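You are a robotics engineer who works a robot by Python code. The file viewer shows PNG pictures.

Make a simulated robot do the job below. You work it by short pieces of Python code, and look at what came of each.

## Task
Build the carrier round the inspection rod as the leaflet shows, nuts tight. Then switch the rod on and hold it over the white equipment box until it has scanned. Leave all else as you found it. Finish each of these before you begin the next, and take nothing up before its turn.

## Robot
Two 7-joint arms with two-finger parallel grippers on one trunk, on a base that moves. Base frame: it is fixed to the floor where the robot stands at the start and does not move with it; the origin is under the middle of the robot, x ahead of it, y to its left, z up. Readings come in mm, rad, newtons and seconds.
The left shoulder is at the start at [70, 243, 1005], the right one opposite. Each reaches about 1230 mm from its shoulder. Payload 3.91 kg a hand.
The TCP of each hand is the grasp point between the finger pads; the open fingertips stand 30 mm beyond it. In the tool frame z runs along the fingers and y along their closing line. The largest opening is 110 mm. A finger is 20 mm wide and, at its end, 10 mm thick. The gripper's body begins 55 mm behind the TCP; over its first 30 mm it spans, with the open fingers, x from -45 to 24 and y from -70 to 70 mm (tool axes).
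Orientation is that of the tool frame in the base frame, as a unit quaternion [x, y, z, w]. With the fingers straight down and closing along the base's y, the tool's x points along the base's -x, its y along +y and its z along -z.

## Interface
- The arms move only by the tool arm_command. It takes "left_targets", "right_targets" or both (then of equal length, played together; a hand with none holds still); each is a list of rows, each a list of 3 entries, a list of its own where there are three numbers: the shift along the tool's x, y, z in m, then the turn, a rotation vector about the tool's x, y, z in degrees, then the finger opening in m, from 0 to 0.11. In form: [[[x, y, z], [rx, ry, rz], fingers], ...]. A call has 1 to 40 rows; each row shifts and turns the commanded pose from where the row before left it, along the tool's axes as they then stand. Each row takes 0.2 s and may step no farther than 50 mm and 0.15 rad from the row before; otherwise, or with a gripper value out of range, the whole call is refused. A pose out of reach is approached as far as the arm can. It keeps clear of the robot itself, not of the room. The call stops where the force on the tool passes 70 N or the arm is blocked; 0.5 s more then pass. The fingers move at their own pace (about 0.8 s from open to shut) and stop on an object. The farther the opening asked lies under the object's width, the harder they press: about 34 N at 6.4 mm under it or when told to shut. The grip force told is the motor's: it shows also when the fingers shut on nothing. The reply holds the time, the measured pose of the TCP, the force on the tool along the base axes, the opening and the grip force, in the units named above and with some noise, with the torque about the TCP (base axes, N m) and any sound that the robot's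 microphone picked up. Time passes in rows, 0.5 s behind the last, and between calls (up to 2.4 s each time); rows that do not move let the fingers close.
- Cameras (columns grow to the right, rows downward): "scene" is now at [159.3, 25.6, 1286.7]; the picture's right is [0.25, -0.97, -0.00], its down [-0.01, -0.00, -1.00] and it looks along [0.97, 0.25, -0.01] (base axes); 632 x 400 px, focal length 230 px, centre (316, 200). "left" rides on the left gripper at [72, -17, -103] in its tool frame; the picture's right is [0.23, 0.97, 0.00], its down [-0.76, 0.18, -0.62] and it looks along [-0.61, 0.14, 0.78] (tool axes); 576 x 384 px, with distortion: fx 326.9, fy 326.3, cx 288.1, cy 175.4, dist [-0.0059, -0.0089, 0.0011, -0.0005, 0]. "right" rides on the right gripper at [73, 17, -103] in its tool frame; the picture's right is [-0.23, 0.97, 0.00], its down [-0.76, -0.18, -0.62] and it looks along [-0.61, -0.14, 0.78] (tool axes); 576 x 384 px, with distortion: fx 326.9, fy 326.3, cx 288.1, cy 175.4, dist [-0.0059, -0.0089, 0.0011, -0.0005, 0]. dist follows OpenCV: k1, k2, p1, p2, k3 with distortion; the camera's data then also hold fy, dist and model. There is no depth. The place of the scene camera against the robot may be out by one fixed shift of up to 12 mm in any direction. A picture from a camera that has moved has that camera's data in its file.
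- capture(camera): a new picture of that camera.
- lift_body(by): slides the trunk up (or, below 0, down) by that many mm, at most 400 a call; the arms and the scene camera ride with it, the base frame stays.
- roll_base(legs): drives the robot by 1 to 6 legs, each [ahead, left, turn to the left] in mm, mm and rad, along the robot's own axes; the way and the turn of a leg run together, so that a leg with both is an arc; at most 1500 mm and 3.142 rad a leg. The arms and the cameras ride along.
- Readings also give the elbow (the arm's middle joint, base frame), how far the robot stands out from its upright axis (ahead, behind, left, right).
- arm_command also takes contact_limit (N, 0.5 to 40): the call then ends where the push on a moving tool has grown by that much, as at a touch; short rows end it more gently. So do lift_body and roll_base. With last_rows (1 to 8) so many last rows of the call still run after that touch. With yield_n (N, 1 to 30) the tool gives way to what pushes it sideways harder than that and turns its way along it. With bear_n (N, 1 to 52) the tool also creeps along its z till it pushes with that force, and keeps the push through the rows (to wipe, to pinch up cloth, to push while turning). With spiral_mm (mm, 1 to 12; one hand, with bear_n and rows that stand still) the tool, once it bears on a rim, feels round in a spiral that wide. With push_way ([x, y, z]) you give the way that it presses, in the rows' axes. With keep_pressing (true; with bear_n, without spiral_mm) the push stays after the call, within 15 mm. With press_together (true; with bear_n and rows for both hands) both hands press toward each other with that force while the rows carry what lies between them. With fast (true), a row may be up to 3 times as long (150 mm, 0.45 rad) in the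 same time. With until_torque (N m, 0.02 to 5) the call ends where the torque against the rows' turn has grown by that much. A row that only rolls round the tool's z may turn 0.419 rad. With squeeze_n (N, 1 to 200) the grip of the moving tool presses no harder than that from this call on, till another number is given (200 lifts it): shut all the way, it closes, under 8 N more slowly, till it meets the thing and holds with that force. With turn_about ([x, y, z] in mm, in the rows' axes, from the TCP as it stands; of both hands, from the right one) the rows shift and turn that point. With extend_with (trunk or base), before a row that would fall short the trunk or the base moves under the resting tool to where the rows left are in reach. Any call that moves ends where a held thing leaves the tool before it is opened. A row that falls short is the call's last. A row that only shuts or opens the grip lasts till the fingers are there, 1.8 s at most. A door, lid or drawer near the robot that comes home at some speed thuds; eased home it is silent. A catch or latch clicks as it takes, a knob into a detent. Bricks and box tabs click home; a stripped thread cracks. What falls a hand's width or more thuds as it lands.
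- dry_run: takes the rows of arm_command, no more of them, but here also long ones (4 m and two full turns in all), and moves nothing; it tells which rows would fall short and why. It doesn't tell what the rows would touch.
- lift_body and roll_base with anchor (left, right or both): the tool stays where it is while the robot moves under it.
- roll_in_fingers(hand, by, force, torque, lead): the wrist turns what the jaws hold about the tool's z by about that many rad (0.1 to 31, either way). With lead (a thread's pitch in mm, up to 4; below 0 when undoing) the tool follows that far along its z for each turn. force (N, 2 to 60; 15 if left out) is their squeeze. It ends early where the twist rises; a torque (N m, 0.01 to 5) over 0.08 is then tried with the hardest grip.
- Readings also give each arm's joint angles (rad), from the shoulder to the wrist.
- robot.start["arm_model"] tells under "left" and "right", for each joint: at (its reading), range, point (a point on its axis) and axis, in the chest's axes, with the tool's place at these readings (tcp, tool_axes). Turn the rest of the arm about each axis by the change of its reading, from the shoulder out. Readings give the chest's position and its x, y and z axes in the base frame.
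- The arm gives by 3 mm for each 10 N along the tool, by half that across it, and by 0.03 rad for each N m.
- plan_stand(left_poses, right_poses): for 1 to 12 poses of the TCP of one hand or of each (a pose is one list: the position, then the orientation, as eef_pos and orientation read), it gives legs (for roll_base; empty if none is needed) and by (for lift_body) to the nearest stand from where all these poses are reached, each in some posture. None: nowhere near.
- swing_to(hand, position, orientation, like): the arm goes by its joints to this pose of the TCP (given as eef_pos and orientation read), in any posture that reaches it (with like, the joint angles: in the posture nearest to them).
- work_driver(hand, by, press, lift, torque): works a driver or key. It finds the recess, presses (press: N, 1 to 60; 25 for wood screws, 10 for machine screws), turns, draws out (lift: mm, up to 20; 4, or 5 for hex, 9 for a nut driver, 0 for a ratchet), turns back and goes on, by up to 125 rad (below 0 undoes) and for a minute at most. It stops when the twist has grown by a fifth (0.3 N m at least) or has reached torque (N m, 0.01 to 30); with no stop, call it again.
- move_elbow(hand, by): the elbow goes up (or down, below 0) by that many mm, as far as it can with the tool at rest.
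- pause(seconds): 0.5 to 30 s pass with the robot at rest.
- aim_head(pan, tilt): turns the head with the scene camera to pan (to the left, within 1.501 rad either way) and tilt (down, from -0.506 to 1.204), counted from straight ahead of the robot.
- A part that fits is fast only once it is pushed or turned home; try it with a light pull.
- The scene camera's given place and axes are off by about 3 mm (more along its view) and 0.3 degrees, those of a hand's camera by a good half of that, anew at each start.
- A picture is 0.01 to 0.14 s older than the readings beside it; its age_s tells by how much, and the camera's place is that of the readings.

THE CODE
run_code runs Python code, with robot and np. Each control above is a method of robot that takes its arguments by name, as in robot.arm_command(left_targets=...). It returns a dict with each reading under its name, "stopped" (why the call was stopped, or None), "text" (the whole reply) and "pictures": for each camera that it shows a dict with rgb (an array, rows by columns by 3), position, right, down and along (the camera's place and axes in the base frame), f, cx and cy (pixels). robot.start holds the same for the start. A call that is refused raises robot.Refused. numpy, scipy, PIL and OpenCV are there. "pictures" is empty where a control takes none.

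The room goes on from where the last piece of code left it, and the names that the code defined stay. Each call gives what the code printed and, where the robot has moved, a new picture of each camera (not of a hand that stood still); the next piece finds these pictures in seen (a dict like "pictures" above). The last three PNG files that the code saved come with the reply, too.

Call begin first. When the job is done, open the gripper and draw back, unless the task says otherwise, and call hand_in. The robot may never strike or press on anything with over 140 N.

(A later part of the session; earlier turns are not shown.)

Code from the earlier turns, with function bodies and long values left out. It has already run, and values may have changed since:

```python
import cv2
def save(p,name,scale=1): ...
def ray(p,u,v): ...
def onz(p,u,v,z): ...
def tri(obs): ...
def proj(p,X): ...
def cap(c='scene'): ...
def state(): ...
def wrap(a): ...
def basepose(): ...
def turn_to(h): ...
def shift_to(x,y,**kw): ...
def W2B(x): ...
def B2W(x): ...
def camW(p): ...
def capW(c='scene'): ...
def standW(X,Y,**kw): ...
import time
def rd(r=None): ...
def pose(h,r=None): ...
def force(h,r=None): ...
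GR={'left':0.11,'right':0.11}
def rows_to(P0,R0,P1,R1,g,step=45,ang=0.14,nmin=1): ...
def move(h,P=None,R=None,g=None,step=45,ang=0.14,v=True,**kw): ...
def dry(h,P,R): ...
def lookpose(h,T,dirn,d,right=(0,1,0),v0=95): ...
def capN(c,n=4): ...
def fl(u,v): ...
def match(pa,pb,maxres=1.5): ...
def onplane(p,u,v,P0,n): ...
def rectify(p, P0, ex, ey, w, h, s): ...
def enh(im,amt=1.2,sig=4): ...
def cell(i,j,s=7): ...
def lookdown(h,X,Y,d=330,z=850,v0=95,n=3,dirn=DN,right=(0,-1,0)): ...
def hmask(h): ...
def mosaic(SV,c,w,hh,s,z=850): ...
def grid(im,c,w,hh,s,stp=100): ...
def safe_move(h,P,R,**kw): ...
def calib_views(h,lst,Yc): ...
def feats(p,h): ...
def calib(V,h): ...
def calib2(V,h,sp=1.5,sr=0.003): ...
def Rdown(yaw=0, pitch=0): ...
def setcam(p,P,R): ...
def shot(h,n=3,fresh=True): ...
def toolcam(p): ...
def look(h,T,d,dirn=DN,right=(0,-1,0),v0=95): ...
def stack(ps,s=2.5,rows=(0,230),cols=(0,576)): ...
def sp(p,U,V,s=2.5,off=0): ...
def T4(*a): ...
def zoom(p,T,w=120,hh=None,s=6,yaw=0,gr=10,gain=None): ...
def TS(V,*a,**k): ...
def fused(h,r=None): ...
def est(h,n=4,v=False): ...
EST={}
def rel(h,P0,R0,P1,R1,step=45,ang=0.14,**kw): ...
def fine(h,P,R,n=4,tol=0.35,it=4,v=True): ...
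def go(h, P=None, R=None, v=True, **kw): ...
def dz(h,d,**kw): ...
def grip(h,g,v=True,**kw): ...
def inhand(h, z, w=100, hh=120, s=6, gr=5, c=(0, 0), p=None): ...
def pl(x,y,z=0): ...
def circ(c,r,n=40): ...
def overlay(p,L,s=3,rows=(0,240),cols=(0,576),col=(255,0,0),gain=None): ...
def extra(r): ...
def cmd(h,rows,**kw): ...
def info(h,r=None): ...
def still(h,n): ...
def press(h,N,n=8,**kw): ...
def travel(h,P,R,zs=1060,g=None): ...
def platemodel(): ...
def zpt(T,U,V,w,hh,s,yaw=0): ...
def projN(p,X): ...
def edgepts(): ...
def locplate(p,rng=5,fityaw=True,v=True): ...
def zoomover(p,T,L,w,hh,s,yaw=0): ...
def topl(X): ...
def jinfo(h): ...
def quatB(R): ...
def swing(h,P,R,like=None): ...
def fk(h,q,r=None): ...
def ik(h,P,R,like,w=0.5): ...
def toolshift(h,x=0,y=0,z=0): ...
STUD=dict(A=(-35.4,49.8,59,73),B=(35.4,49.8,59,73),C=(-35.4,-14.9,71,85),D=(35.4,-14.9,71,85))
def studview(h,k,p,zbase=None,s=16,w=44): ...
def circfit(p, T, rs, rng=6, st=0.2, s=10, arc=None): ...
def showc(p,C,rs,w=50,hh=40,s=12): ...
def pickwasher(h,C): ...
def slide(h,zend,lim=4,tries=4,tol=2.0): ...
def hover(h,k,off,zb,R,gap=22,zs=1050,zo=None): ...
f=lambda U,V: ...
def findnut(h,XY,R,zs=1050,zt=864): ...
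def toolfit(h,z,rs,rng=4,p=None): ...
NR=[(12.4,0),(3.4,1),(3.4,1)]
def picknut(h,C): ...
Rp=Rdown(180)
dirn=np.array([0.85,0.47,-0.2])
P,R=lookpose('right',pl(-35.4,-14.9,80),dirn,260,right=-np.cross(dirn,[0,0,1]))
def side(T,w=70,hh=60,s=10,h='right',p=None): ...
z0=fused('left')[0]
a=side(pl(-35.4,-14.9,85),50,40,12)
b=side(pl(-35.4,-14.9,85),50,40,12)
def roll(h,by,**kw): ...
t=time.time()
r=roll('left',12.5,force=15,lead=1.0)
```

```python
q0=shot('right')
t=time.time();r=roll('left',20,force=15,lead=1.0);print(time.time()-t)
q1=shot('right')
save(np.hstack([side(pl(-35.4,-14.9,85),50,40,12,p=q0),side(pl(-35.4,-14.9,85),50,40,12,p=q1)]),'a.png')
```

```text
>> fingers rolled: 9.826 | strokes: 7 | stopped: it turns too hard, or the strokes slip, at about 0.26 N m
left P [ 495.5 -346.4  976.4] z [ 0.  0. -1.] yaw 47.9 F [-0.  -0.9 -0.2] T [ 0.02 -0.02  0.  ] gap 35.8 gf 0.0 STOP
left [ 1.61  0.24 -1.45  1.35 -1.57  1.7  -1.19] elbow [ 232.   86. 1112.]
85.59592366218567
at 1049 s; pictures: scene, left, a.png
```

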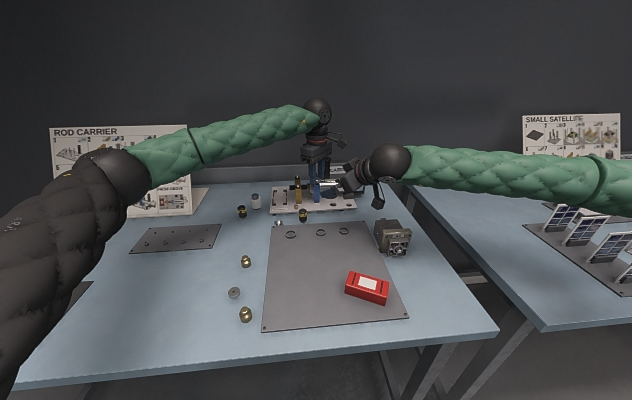

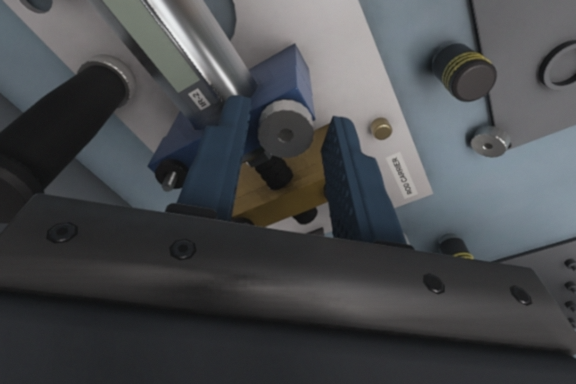

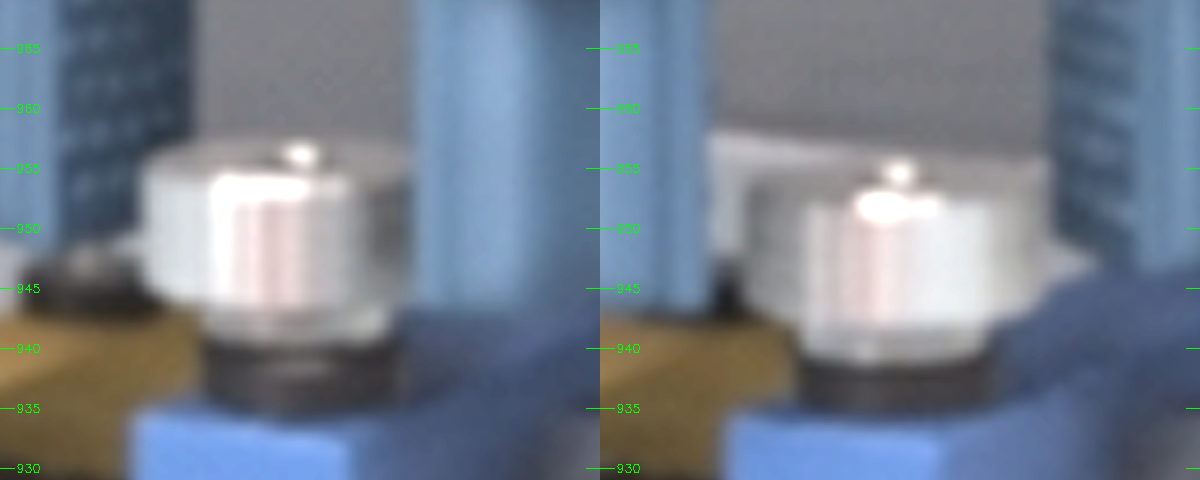

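```python
o,sc,_=toolfit('left',EST['left'][0][2]-953.6,NR);print(o,sc)
go('left',toolshift('left',o[0],o[1],1.0),v=False)
grip('left',0.0,squeeze_n=200)
def g2(q): return cv2.cvtColor(q['rgb'],cv2.COLOR_RGB2GRAY).astype(np.float32)
def moved(qa,qb,box=(330,0,480,70)):
    x0,y0,x1,y1=box;Wm=np.eye(2,3,dtype=np.float32)
    try: cv2.findTransformECC(g2(qa)[y0:y1,x0:x1],g2(qb)[y0:y1,x0:x1],Wm,cv2.MOTION_TRANSLATION)
    except Exception: return None
    return Wm[:,2].round(2)
qa=capN('right',2)
for i in range(10):
    r=cmd('left',[[[0,0,0],[0,0,4],0.0]]+still('left',3));T=r['left_wrist_torque'][2]
    print(4*(i+1),T,force('left').round(1),r['left_finger_gap'],r['left_grasp_force'],round(r['left_joint angles'][6],3),moved(qa,capN('right',2)))
    if abs(T)>0.6: break
```

```text
[-0.9 -0.2] 1.8990197605019703
left P [ 496.4 -345.5  975.4] z [ 0.001  0.002 -1.   ] yaw 48.1 F [0.5 0.  0. ] T [-0.01  0.01  0.06] gap 22.8 gf 34.6 
4 0.15 [ 2.8 -1.3  0.8] 22.8 34.3 -1.257 [-0.02 -0.  ]
8 0.17 [ 3.9 -1.5  2.5] 22.8 34.0 -1.323 [-0.06 -0.09]
12 0.21 [-1.3 -0.5  0.4] 22.8 33.6 -1.396 [-0.23 -0.07]
16 0.17 [-2.5  3.3  2.4] 22.8 34.2 -1.466 [-0.34 -0.17]
20 0.19 [-2.4  0.1  1.6] 22.8 34.3 -1.536 [-0.06 -0.06]
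24 0.15 [-1.6  0.7  1.6] 22.8 33.5 -1.604 [-0.09 -0.12]
28 0.14 [-2.   1.3  1.2] 22.8 34.3 -1.677 [-0.06 -0.07]
32 0.19 [-1.5 -0.2  2.2] 22.8 34.5 -1.749 [-0.05 -0.1 ]
36 0.13 [-1.4 -0.4  1.5] 22.8 34.3 -1.813 [-0.14 -0.12]
40 0.12 [-2.3 -0.   1.9] 22.8 34.5 -1.883 [-0.16 -0.12]
at 1059 s; pictures: scene, left
```

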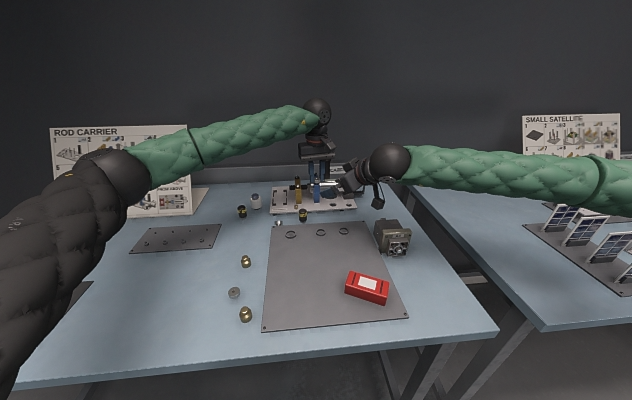

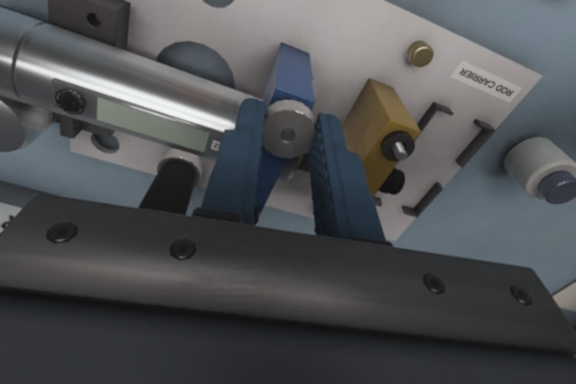

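```python
qa=shot('right')
r=roll('left',6,force=34,lead=1.0,torque=0.5)
qb=shot('right');print(moved(qa,qb))
save(np.hstack([side(pl(-35.4,-14.9,85),50,40,12,p=qa),side(pl(-35.4,-14.9,85),50,40,12,p=qb)]),'a.png')
```

```text
>> fingers rolled: 1.763 | strokes: 3 | stopped: the twist at the wrist rose to the torque asked for
left P [ 497.9 -344.3  976.4] z [-0.003  0.001 -1.   ] yaw 142.8 F [ 0.9  0.7 -0.4] T [0.01 0.01 0.05] gap 35.2 gf 0.0 STOP
left [ 1.61  0.24 -1.45  1.35 -1.57  1.7   0.46] elbow [ 233.   87. 1112.]
[0.04 0.2 ]
at 1081 s; pictures: scene, left, a.png
```

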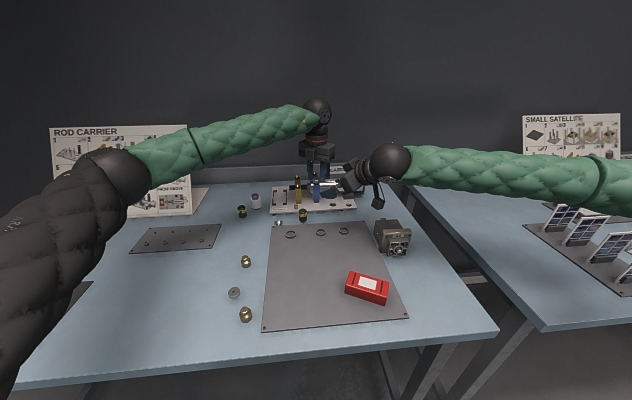

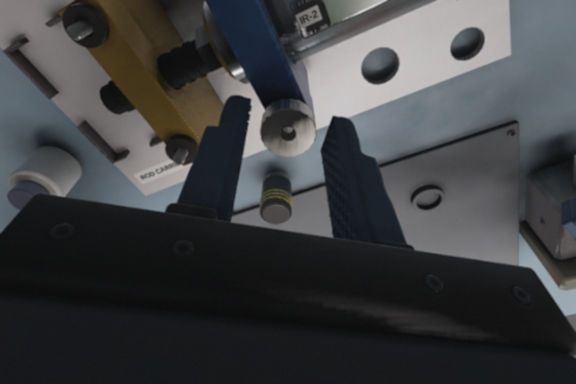

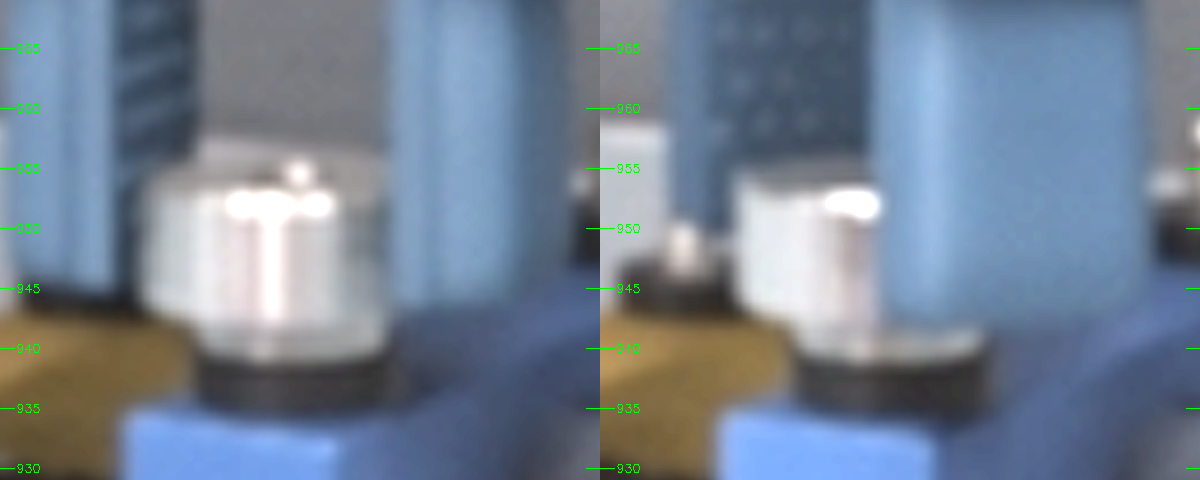

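```python
dz('left',80,step=20,v=False);go('left',[400,-100,1060],Rdown(180),v=False)
C,im=findnut('left',(346,411),Rdown(180))
off,zt,a=picknut('left',C)
go('left',[330,380,1000],v=False);go('left',[380,-50,1060],v=False)
p=hover('left','D',off,zt+14,Rp,gap=30,zs=1060)
save(np.hstack([im,a]),'a.png');save(studview('left','D',p,zbase=75.3),'c.png')
```

```text
fine 1 [ 1.05 -0.1  -0.15] 0.09
left [ 1.5   1.36 -1.46  1.64 -1.59  1.6   0.28] elbow [-152.  515. 1084.]
[349.2 411.6 864. ] 2.6650350979074857
before [-1.2  0. ] 20.418664950093216 2.6859796809404255
left P [349.1 411.1 885. ] z [-0.003 -0.003 -1.   ] yaw -179.9 F [-1.  -0.3 -0.3] T [-0.01  0.01 -0.05] gap 23.5 gf 20.6 
in hand [0.6 0.4] 2.240667694930098
fine 2 [0.46 0.13 0.49] 0.2
left [ 1.65  0.16 -1.46  1.09 -1.56  1.71  0.94] elbow [ 236.   38. 1140.]
at 1125 s; pictures: scene, left, a.png, c.png
```

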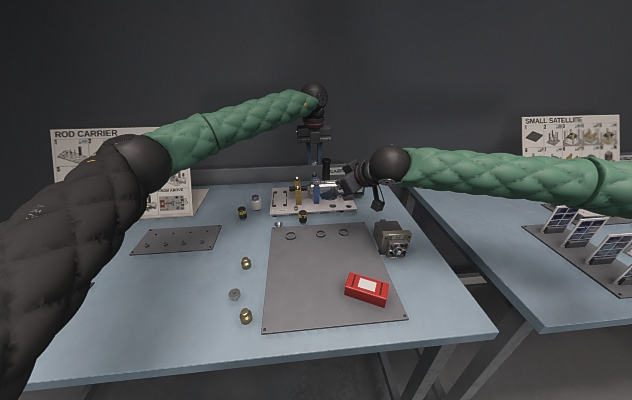

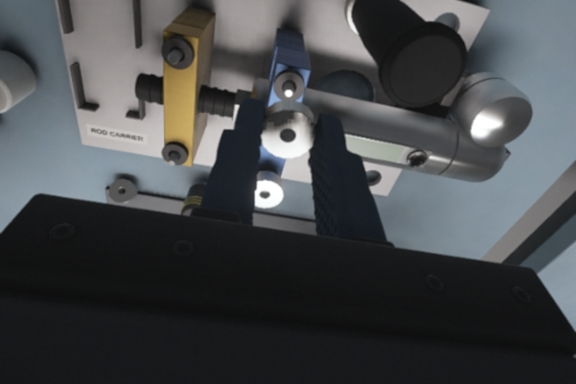

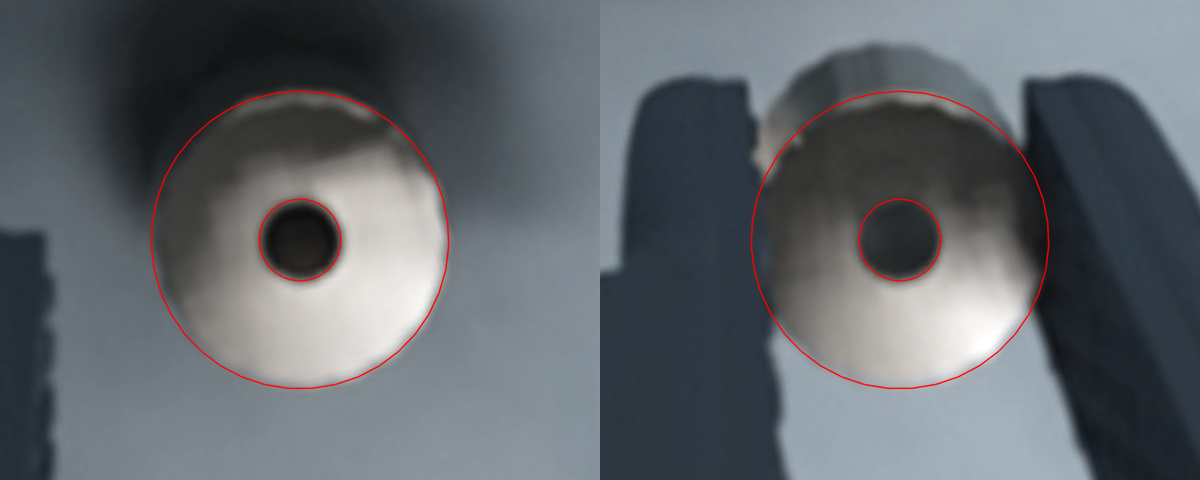

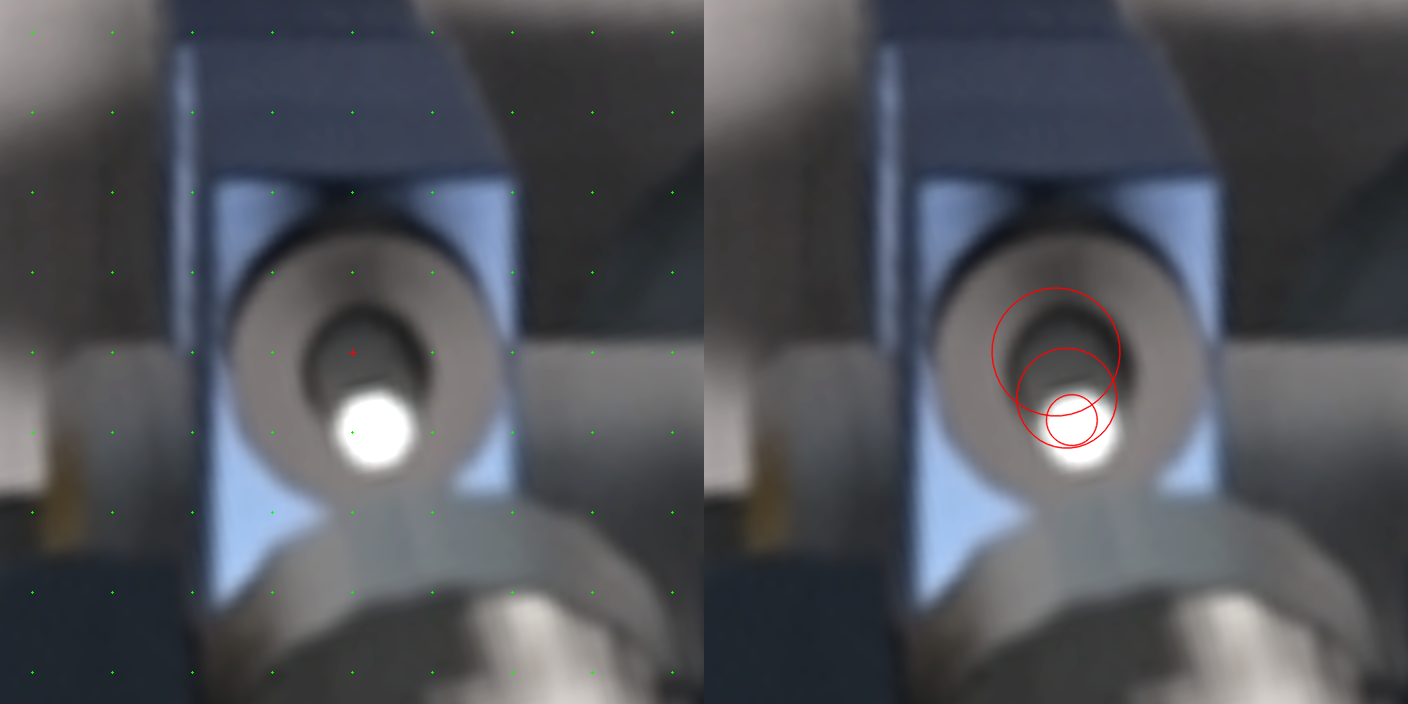

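```python
def startnut(h,k,dx,dy,zt):
    x,y,zc,ztip=STUD[k];zexp=864+ztip+zt+14
    go(h,toolshift(h,dx,dy,0),v=False);go(h,[*EST[h][0][:2],zexp+5],step=8,v=False)
    r=dz(h,-14,step=1,contact_limit=3)
    r=cmd(h,still(h,6),bear_n=4);info(h);z0=fused(h)[0][2];print('sunk',zexp-z0)
    if zexp-z0<2.5: return False
    r=cmd(h,[[[0,0,0],[0,0,12],0.0]]*16,bear_n=4);info(h);EST[h]=fused(h);print('sunk',zexp-EST[h][0][2])
    rd(robot.pause(seconds=1));F=force(h);go(h,EST[h][0]+np.r_[np.clip(F[:2]*0.15,-0.7,0.7),0.3])
    return True
ok=startnut('left','D',-0.1,0.4,zt)
save(side(pl(35.4,-14.9,85),60,50,12),'a.png')
```

```text
>> stopped in row 11 (left hand): the force on the tool changed by as much as was asked; the commanded pose now lies on the row's line, as far along as the tool got
left P [ 569.7 -343.7  980.2] z [-0.    -0.003 -1.   ] yaw 180.0 F [-0.4 -0.8 -1.5] T [-0.02  0.02 -0.03] gap 23.1 gf 19.1 STOP
left P [ 569.7 -343.7  980.2] z [-0.003 -0.003 -1.   ] yaw 180.0 F [-2.2  0.2  3.6] T [ 0.    0.   -0.05] gap 23.1 gf 19.5 
sunk 3.7001295892448525
left P [ 569.  -345.5  979.3] z [ 0.002 -0.003 -1.   ] yaw -11.9 F [-3.6  1.1  4.2] T [-0.02  0.06  0.03] gap 22.4 gf 20.2 
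sunk 4.114528667561899
left P [ 569.  -345.5  979.3] z [ 0.003 -0.005 -1.   ] yaw -11.9 F [ 2.4 -0.9  3.3] T [-0.07  0.01 -0.01] gap 22.4 gf 20.1
at 1137 s; pictures: scene, left, a.png
```

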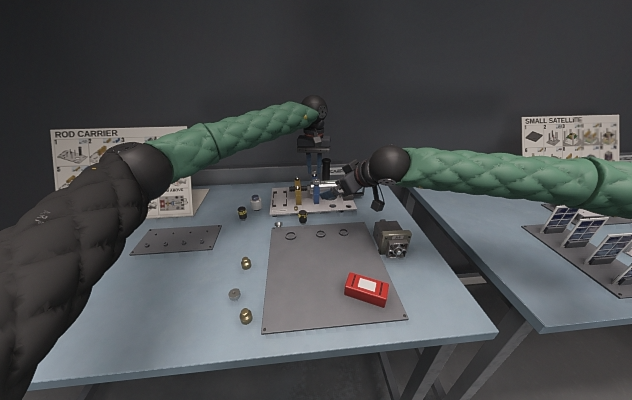

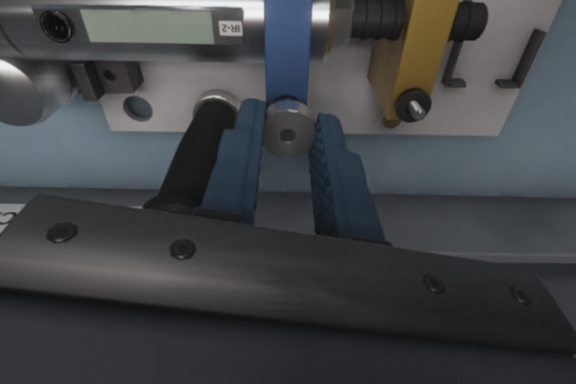

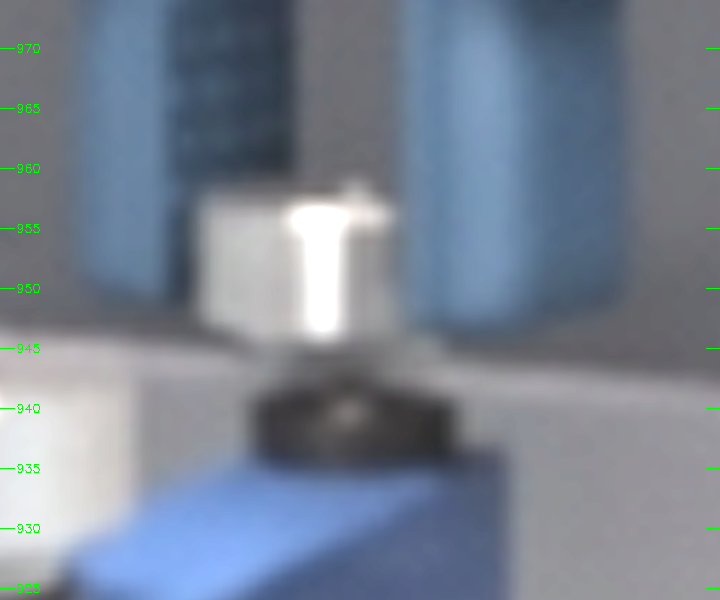

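```python
qa=shot('right')
r=roll('left',31,force=15,lead=1.0,torque=0.5)
qb=shot('right');print(moved(qa,qb))
save(np.hstack([side(pl(35.4,-14.9,85),50,40,12,p=qa),side(pl(35.4,-14.9,85),50,40,12,p=qb)]),'a.png')
```

```text
>> fingers rolled: 19.024 | strokes: 7
left P [ 568.2 -344.8  976.8] z [-0.005 -0.012 -1.   ] yaw -22.4 F [-0.6 -0.4 -0.6] T [-0.   -0.01  0.01] gap 35.7 gf 0.1 
left [ 1.63  0.16 -1.49  1.1  -1.56  1.66 -2.59] elbow [ 237.   40. 1124.]
[-0.02  0.12]
at 1201 s; pictures: scene, left, a.png
```

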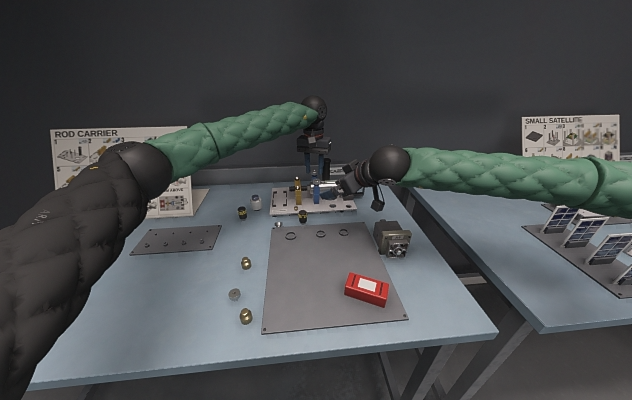

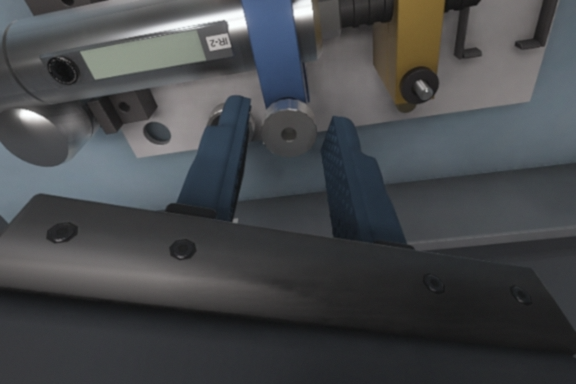

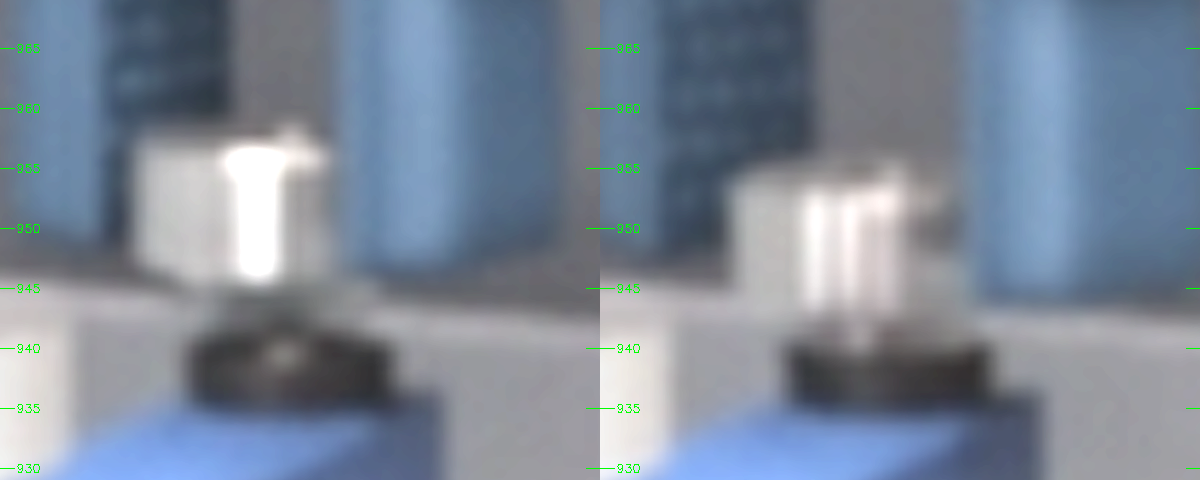

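```python
def tighten(h,tq=0.5,n=3,force=15):
    tot=0
    for i in range(n):
        r=roll(h,20,force=force,lead=1.0,torque=tq);tot+=r['fingers rolled']
        if r['stopped']: break
    print('total',tot);return r
r=tighten('left',n=2)
qb=shot('right');print(moved(qa,qb))
save(side(pl(35.4,-14.9,85),50,40,12,p=qb),'a.png')
```

```text
>> fingers rolled: 13.963 | strokes: 8 | stopped: it turns too hard, or the strokes slip, at about 0.29 N m
left P [ 569.7 -343.5  978. ] z [-0.007 -0.009 -1.   ] yaw 66.9 F [ 0.1 -0.6 -0.3] T [-0.   -0.01 -0.01] gap 35.4 gf 0.1 STOP
left [ 1.63  0.16 -1.5   1.1  -1.55  1.66 -1.03] elbow [ 235.   43. 1129.]
total 13.963
[-0.    0.18]
at 1274 s; pictures: scene, left, a.png
```

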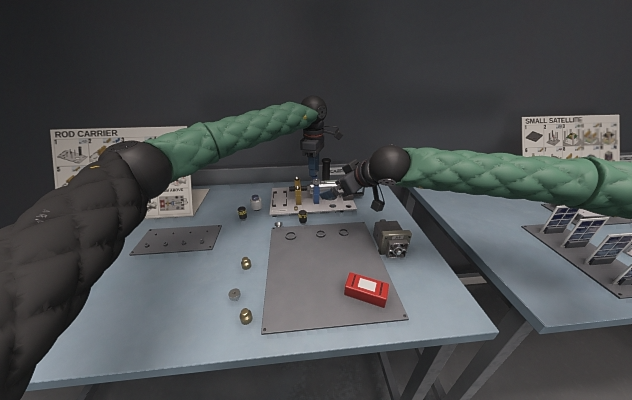

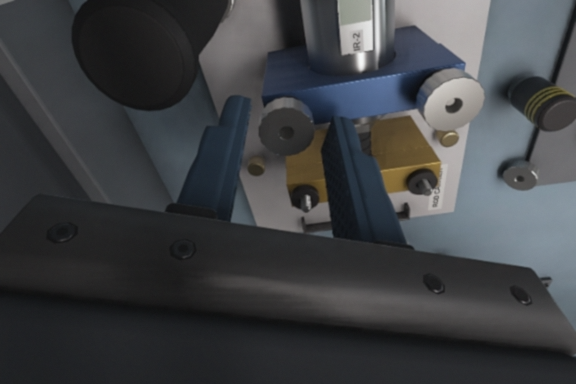

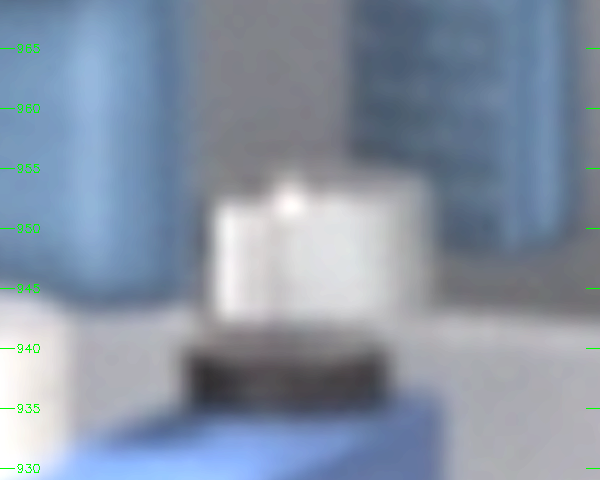

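```python
def recentre(h,ztop,zrel=18.5):
    P,R=est(h,3);yaw=np.degrees(np.arctan2(-R[0,1],R[1,1]));EST[h]=(P,R)
    go(h,[P[0],P[1],ztop+zrel],Rdown(yaw),step=3,v=False,contact_limit=5)
    P,R=est(h,3);EST[h]=(P,R)
    o,sc,im=toolfit(h,P[2]-ztop,NR);print('centre',o,round(sc,2),P.round(1),R[:,2].round(3))
    go(h,toolshift(h,o[0],o[1],0),v=False);return im
im=recentre('left',953.6)
r=roll('left',6,force=34,lead=1.0,torque=0.5)
qb=shot('right');print(moved(qa,qb))
save(np.hstack([im,side(pl(35.4,-14.9,85),50,40,12,p=qb)]),'a.png')
```

```text
centre [ 0.5 -0.2] 1.77 [ 568.8 -344.1  971.6] [ 0.     0.001 -1.   ]
   >> fingers rolled: 3.91 | strokes: 4 | stopped: the twist at the wrist rose to the torque asked for
left P [ 571.5 -344.3  972.1] z [ 0.001  0.004 -1.   ] yaw 23.4 F [-0.8 -0.7  0.1] T [ 0.02 -0.01  0.  ] gap 35.3 gf 0.1 STOP
left [ 1.63  0.16 -1.51  1.1  -1.56  1.66 -1.79] elbow [ 237.   41. 1125.]
[-0.21  0.23]
at 1308 s; pictures: scene, left, a.png
```

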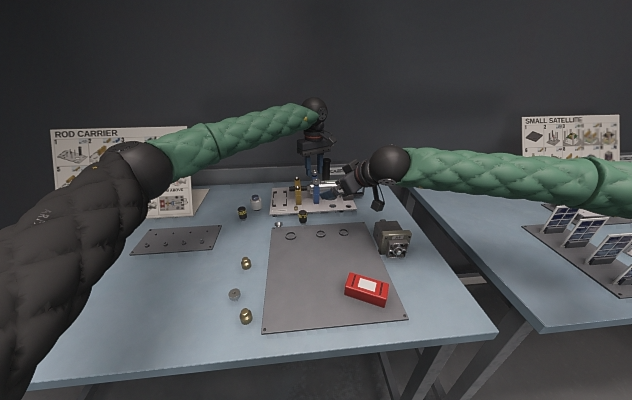

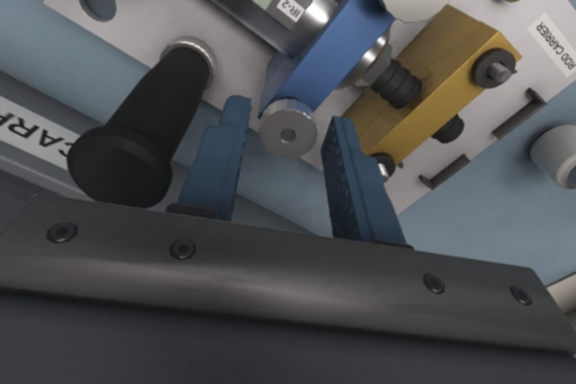

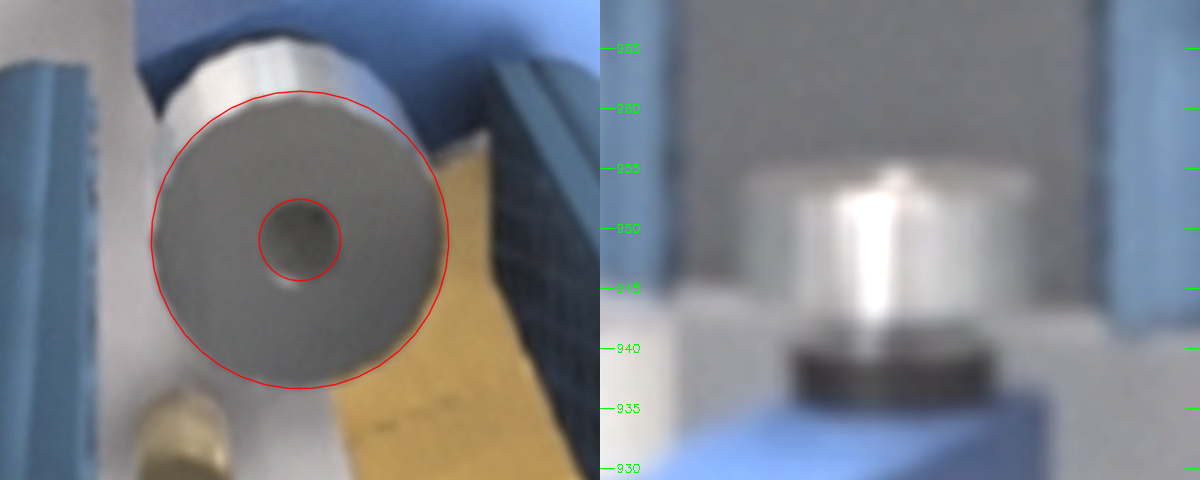

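```python
dz('left',90,step=20,v=False);go('left',[400,-150,1060],Rdown(150),v=False)
C,im=findnut('left',(143.6,-121),Rdown(180))
def picknut(h,C,ztop=864.2):
    go(h,[C[0],C[1],883],step=6,contact_limit=4,v=False)
    P,R=est(h,4);EST[h]=(P,EST[h][1]);zt=P[2]-ztop
    o,sc,_=toolfit(h,zt,NR);print('before',o,zt,sc)
    go(h,toolshift(h,o[0],o[1],0),v=False)
    grip(h,0.0,squeeze_n=25);dz(h,40,step=10,v=False)
    o,sc,im=toolfit(h,zt,NR);print('in hand',o,sc)
    return o,zt,im
off,zt,a=picknut('left',C)
go('left',[150,-121,1000],v=False);go('left',[380,-150,1060],v=False)
p=hover('left','B',off,zt+14,Rp,gap=30,zs=1060)
save(np.hstack([im,a]),'a.png');save(studview('left','B',p,zbase=63.3),'c.png')
```

```text
fine 1 [-0.62 -0.2   0.58] 0.24
left [ 1.64  0.86 -1.61  2.4  -1.54  1.54  1.53] elbow [  77.  378. 1112.]
[ 143.6 -121.4  864. ] 2.9169167423907973
before [ 1.2 -0.8] 19.398500442329578 2.923629817419666
left P [ 145.6 -120.8  883.4] z [ 0.004 -0.005 -1.   ] yaw -179.9 F [ 0.5 -0.2  0.2] T [-0.01 -0.02 -0.04] gap 23.6 gf 20.5 
in hand [-1.3  0.6] 2.8490270061129506
fine 1 [ 0.43 -0.1  -0.84] 0.14
left [ 1.7   0.26 -1.58  1.18 -1.47  1.64  0.92] elbow [ 225.   96. 1158.]
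at 1346 s; pictures: scene, left, a.png, c.png
```

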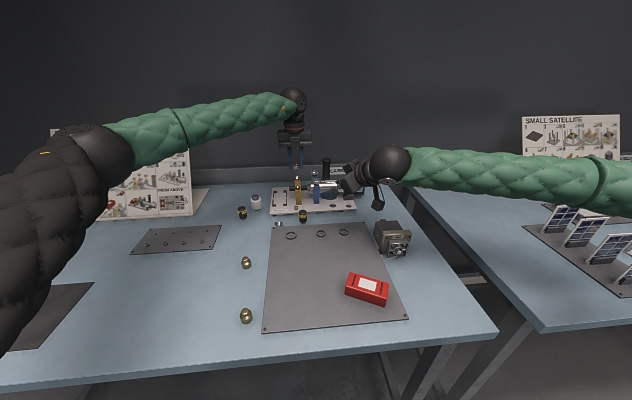

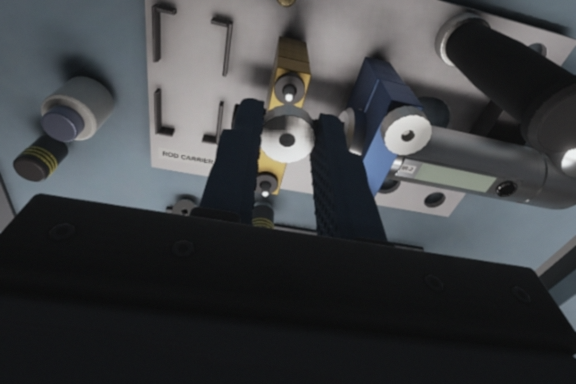

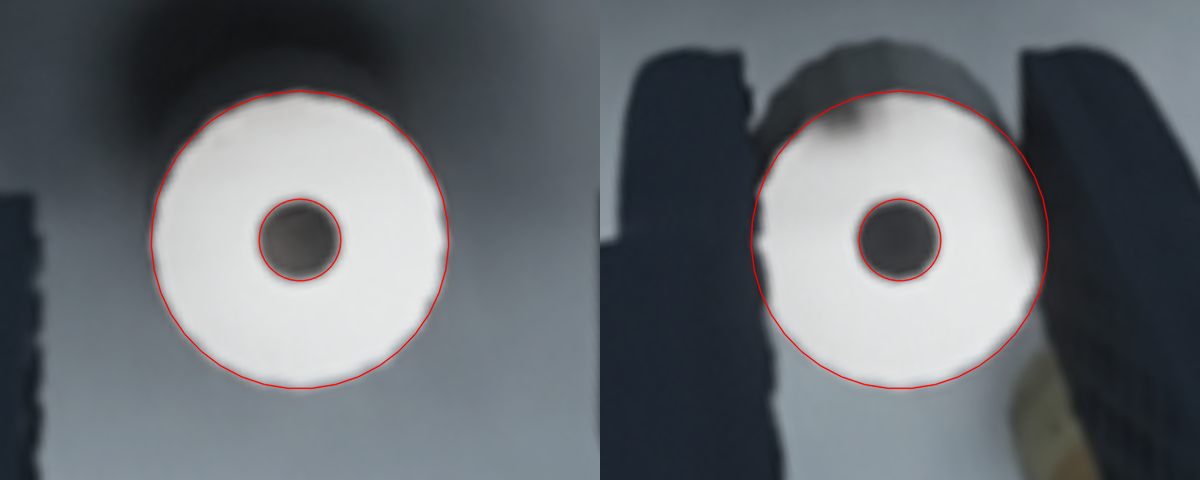

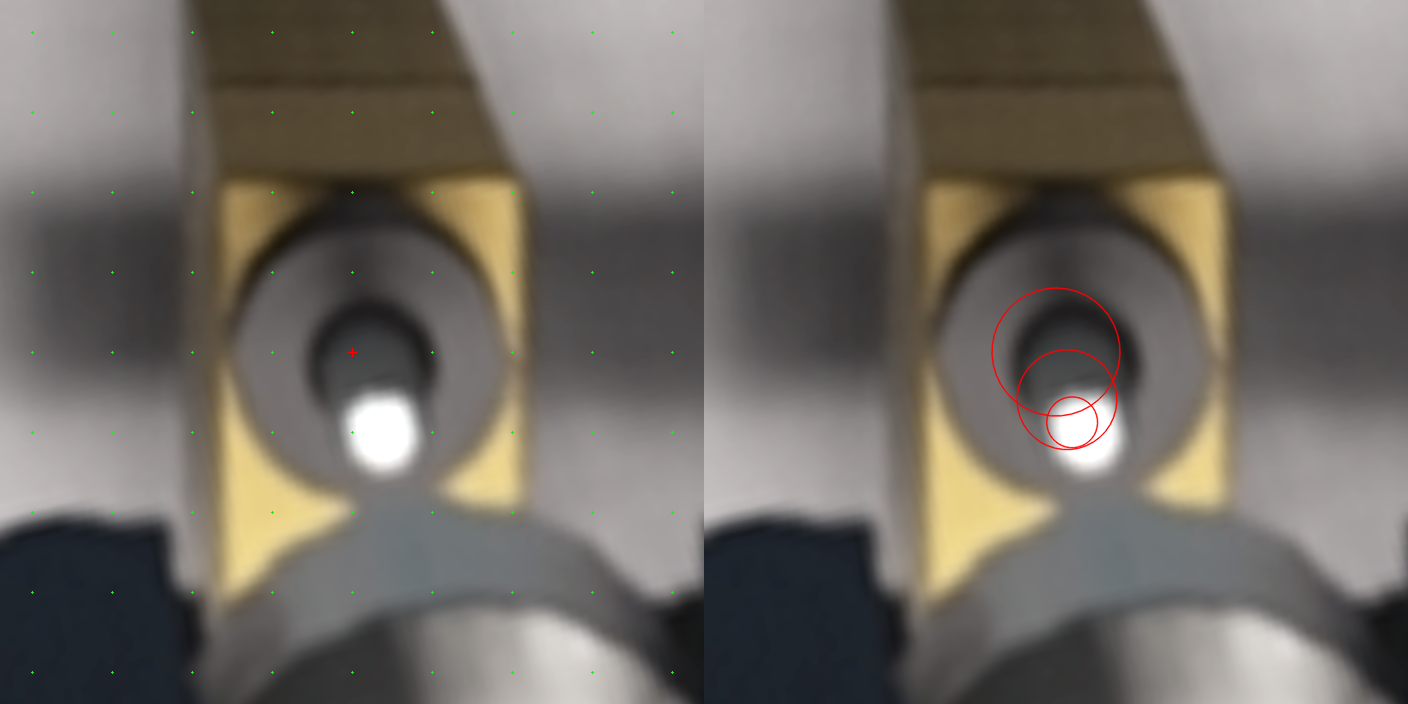

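```python
def startnut(h,k,dx,dy,zt,off):
    x,y,zc,ztip=STUD[k];zexp=864+ztip+zt+14
    go(h,toolshift(h,dx,dy,0),v=False);go(h,[*EST[h][0][:2],zexp+5],step=8,v=False)
    r=dz(h,-14,step=1,contact_limit=3)
    r=cmd(h,still(h,6),bear_n=4);info(h);z0=fused(h)[0][2];print('sunk',zexp-z0)
    if zexp-z0<2.5: return False
    r=cmd(h,[[[0,0,0],[0,0,12],0.0]]*17,bear_n=4,turn_about=[float(off[0]),float(off[1]),0]);info(h);EST[h]=fused(h);print('sunk',zexp-EST[h][0][2])
    return True
ok=startnut('left','B',-0.5,0.9,zt,off)
if ok:
    ztop=EST['left'][0][2]-zt;grip('left',0.035)
    im=recentre('left',ztop)
    qa=shot('right')
    save(np.hstack([im,side(pl(35.4,49.8,73),50,40,12,p=qa)]),'a.png')
```

```text
>> stopped in row 11 (left hand): the force on the tool changed by as much as was asked; the commanded pose now lies on the row's line, as far along as the tool got
left P [ 570.9 -280.1  967.5] z [ 0.004 -0.002 -1.   ] yaw 180.0 F [ 3.  -1.  -3.6] T [-0.06 -0.09  0.02] gap 23.5 gf 19.8 STOP
left P [ 570.9 -280.   967.5] z [ 0.006 -0.    -1.   ] yaw 180.0 F [ 3.4 -1.3  3.3] T [-0.01 -0.09  0.05] gap 23.5 gf 19.8 
sunk 3.6993352869495766
left P [ 569.  -279.1  965. ] z [ 0.004  0.002 -1.   ] yaw -24.1 F [4.7 0.2 4.6] T [ 0.03 -0.15  0.  ] gap 23.4 gf 19.5 
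sunk 5.346074940275912
left P [ 568.4 -278.9  965.3] z [ 0.003 -0.001 -1.   ] yaw -24.1 F [0.1 0.4 0.9] T [0.   0.   0.01] gap 35.3 gf 0.0 
centre [-1.5  2. ] 2.35 [ 567.1 -281.3  964.2] [-0.006  0.002 -1.   ]
at 1363 s; pictures: scene, left, a.png
```

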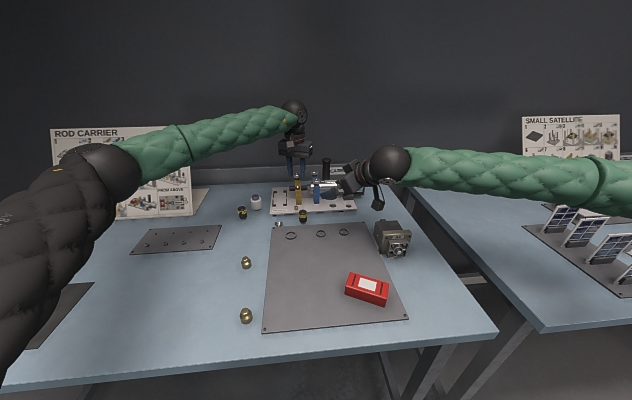

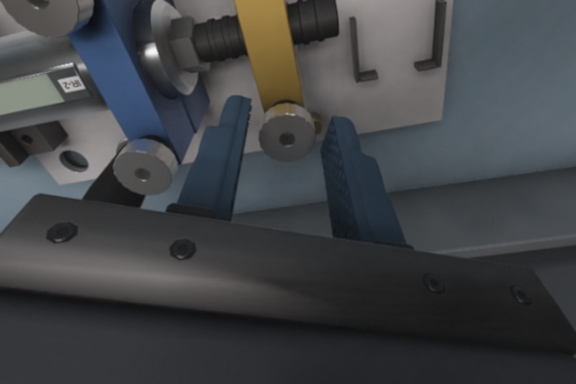

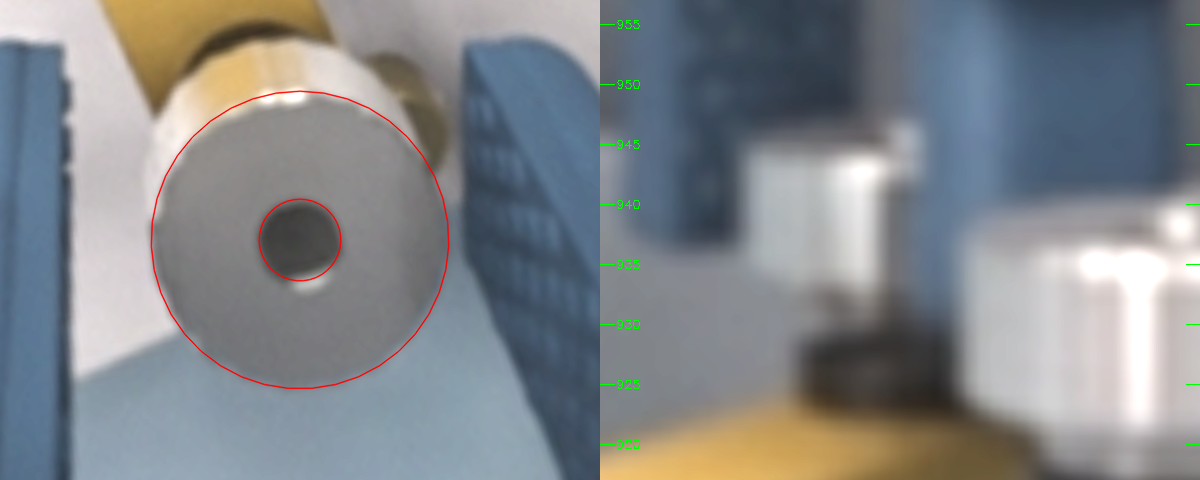

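```python
o,sc,im=toolfit('left',fused('left')[0][2]-ztop,NR);print(o)
go('left',toolshift('left',o[0]*0.7,o[1]*0.7,0),v=False)
r=tighten('left',n=2,force=20)
qb=shot('right');print(moved(qa,qb))
save(side(pl(35.4,49.8,73),50,40,12,p=qb),'a.png')
```

```text
[-0.6  0.3]
   >> fingers rolled: 18.85 | strokes: 7
left P [ 569.  -279.1  963.1] z [-0.001  0.002 -1.   ] yaw -24.5 F [1.  0.  0.3] T [-0.04  0.02  0.  ] gap 37.5 gf 0.0 
left [ 1.61  0.27 -1.49  1.19 -1.58  1.66 -2.64] elbow [ 228.  101. 1113.]
   >> fingers rolled: 2.443 | strokes: 3 | stopped: it turns too hard, or the strokes slip, at about 0.34 N m
left P [ 568.3 -280.7  962.6] z [-0.007  0.007 -1.   ] yaw 9.2 F [0.2 0.3 0.5] T [-0.01  0.02  0.02] gap 35.3 gf 0.1 STOP
left [ 1.61  0.26 -1.49  1.19 -1.58  1.67 -2.05] elbow [ 230.   95. 1114.]
total 21.293000000000003
[ 0.28 -0.02]
at 1453 s; pictures: scene, left, a.png
```

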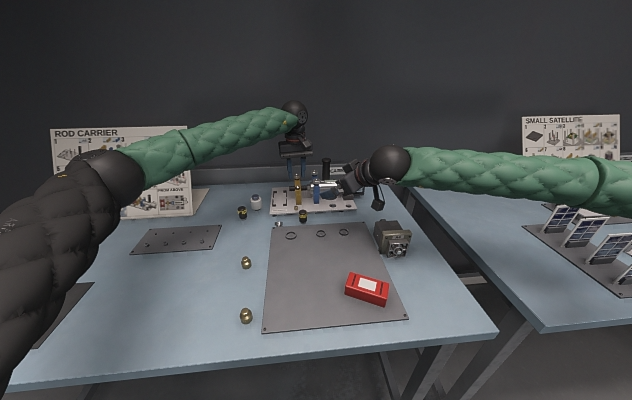

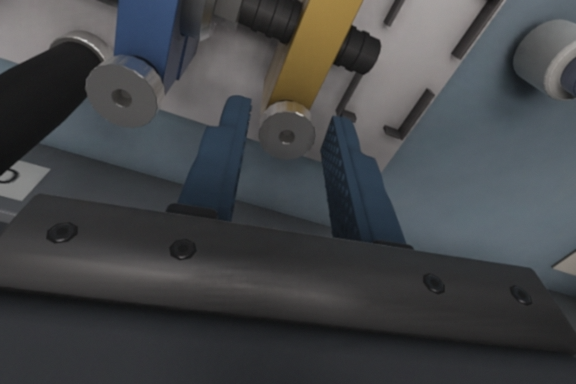

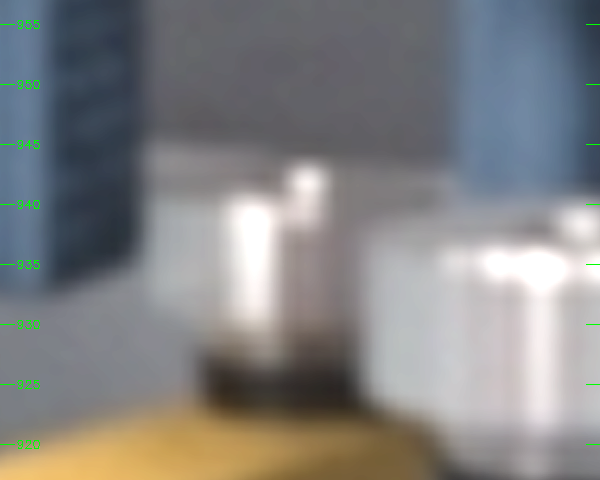

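```python
im=recentre('left',941.6)
r=roll('left',6,force=34,lead=1.0,torque=0.5)
dz('left',100,step=20,v=False);go('left',[430,-200,1060],Rdown(120),v=False);go('left',[420,-200,1040],Rdown(180),v=False)
GR['left']=0.07
T=[391,-211,862]
NV=[look('left',T,200,[-0.1,0,-1]),look('left',T,215,[-0.6,0,-0.8]),look('left',T,215,[-0.1,-0.55,-0.85],right=[-1,0,0])]
save(np.hstack([stack([x],s=5,rows=(40,150),cols=(228,348)) for x in NV]),'a.png');jinfo('left')
```

```text
centre [ 0.7 -0.1] 1.83 [ 568.9 -278.9  960.5] [-0.001 -0.001 -1.   ]
   >> fingers rolled: 6.004 | strokes: 3
left P [ 571.  -279.1  960.2] z [-0.006  0.002 -1.   ] yaw 26.3 F [-0.2  0.9  0.1] T [0.   0.01 0.02] gap 35.6 gf 0.1 
left [ 1.6   0.26 -1.48  1.18 -1.58  1.67 -1.76] elbow [ 230.   99. 1115.]
left [ 1.1   0.82 -1.06  1.78 -1.08  1.1  -1.07] elbow [ 56. 364. 936.]
at 1500 s; pictures: scene, left, a.png
```

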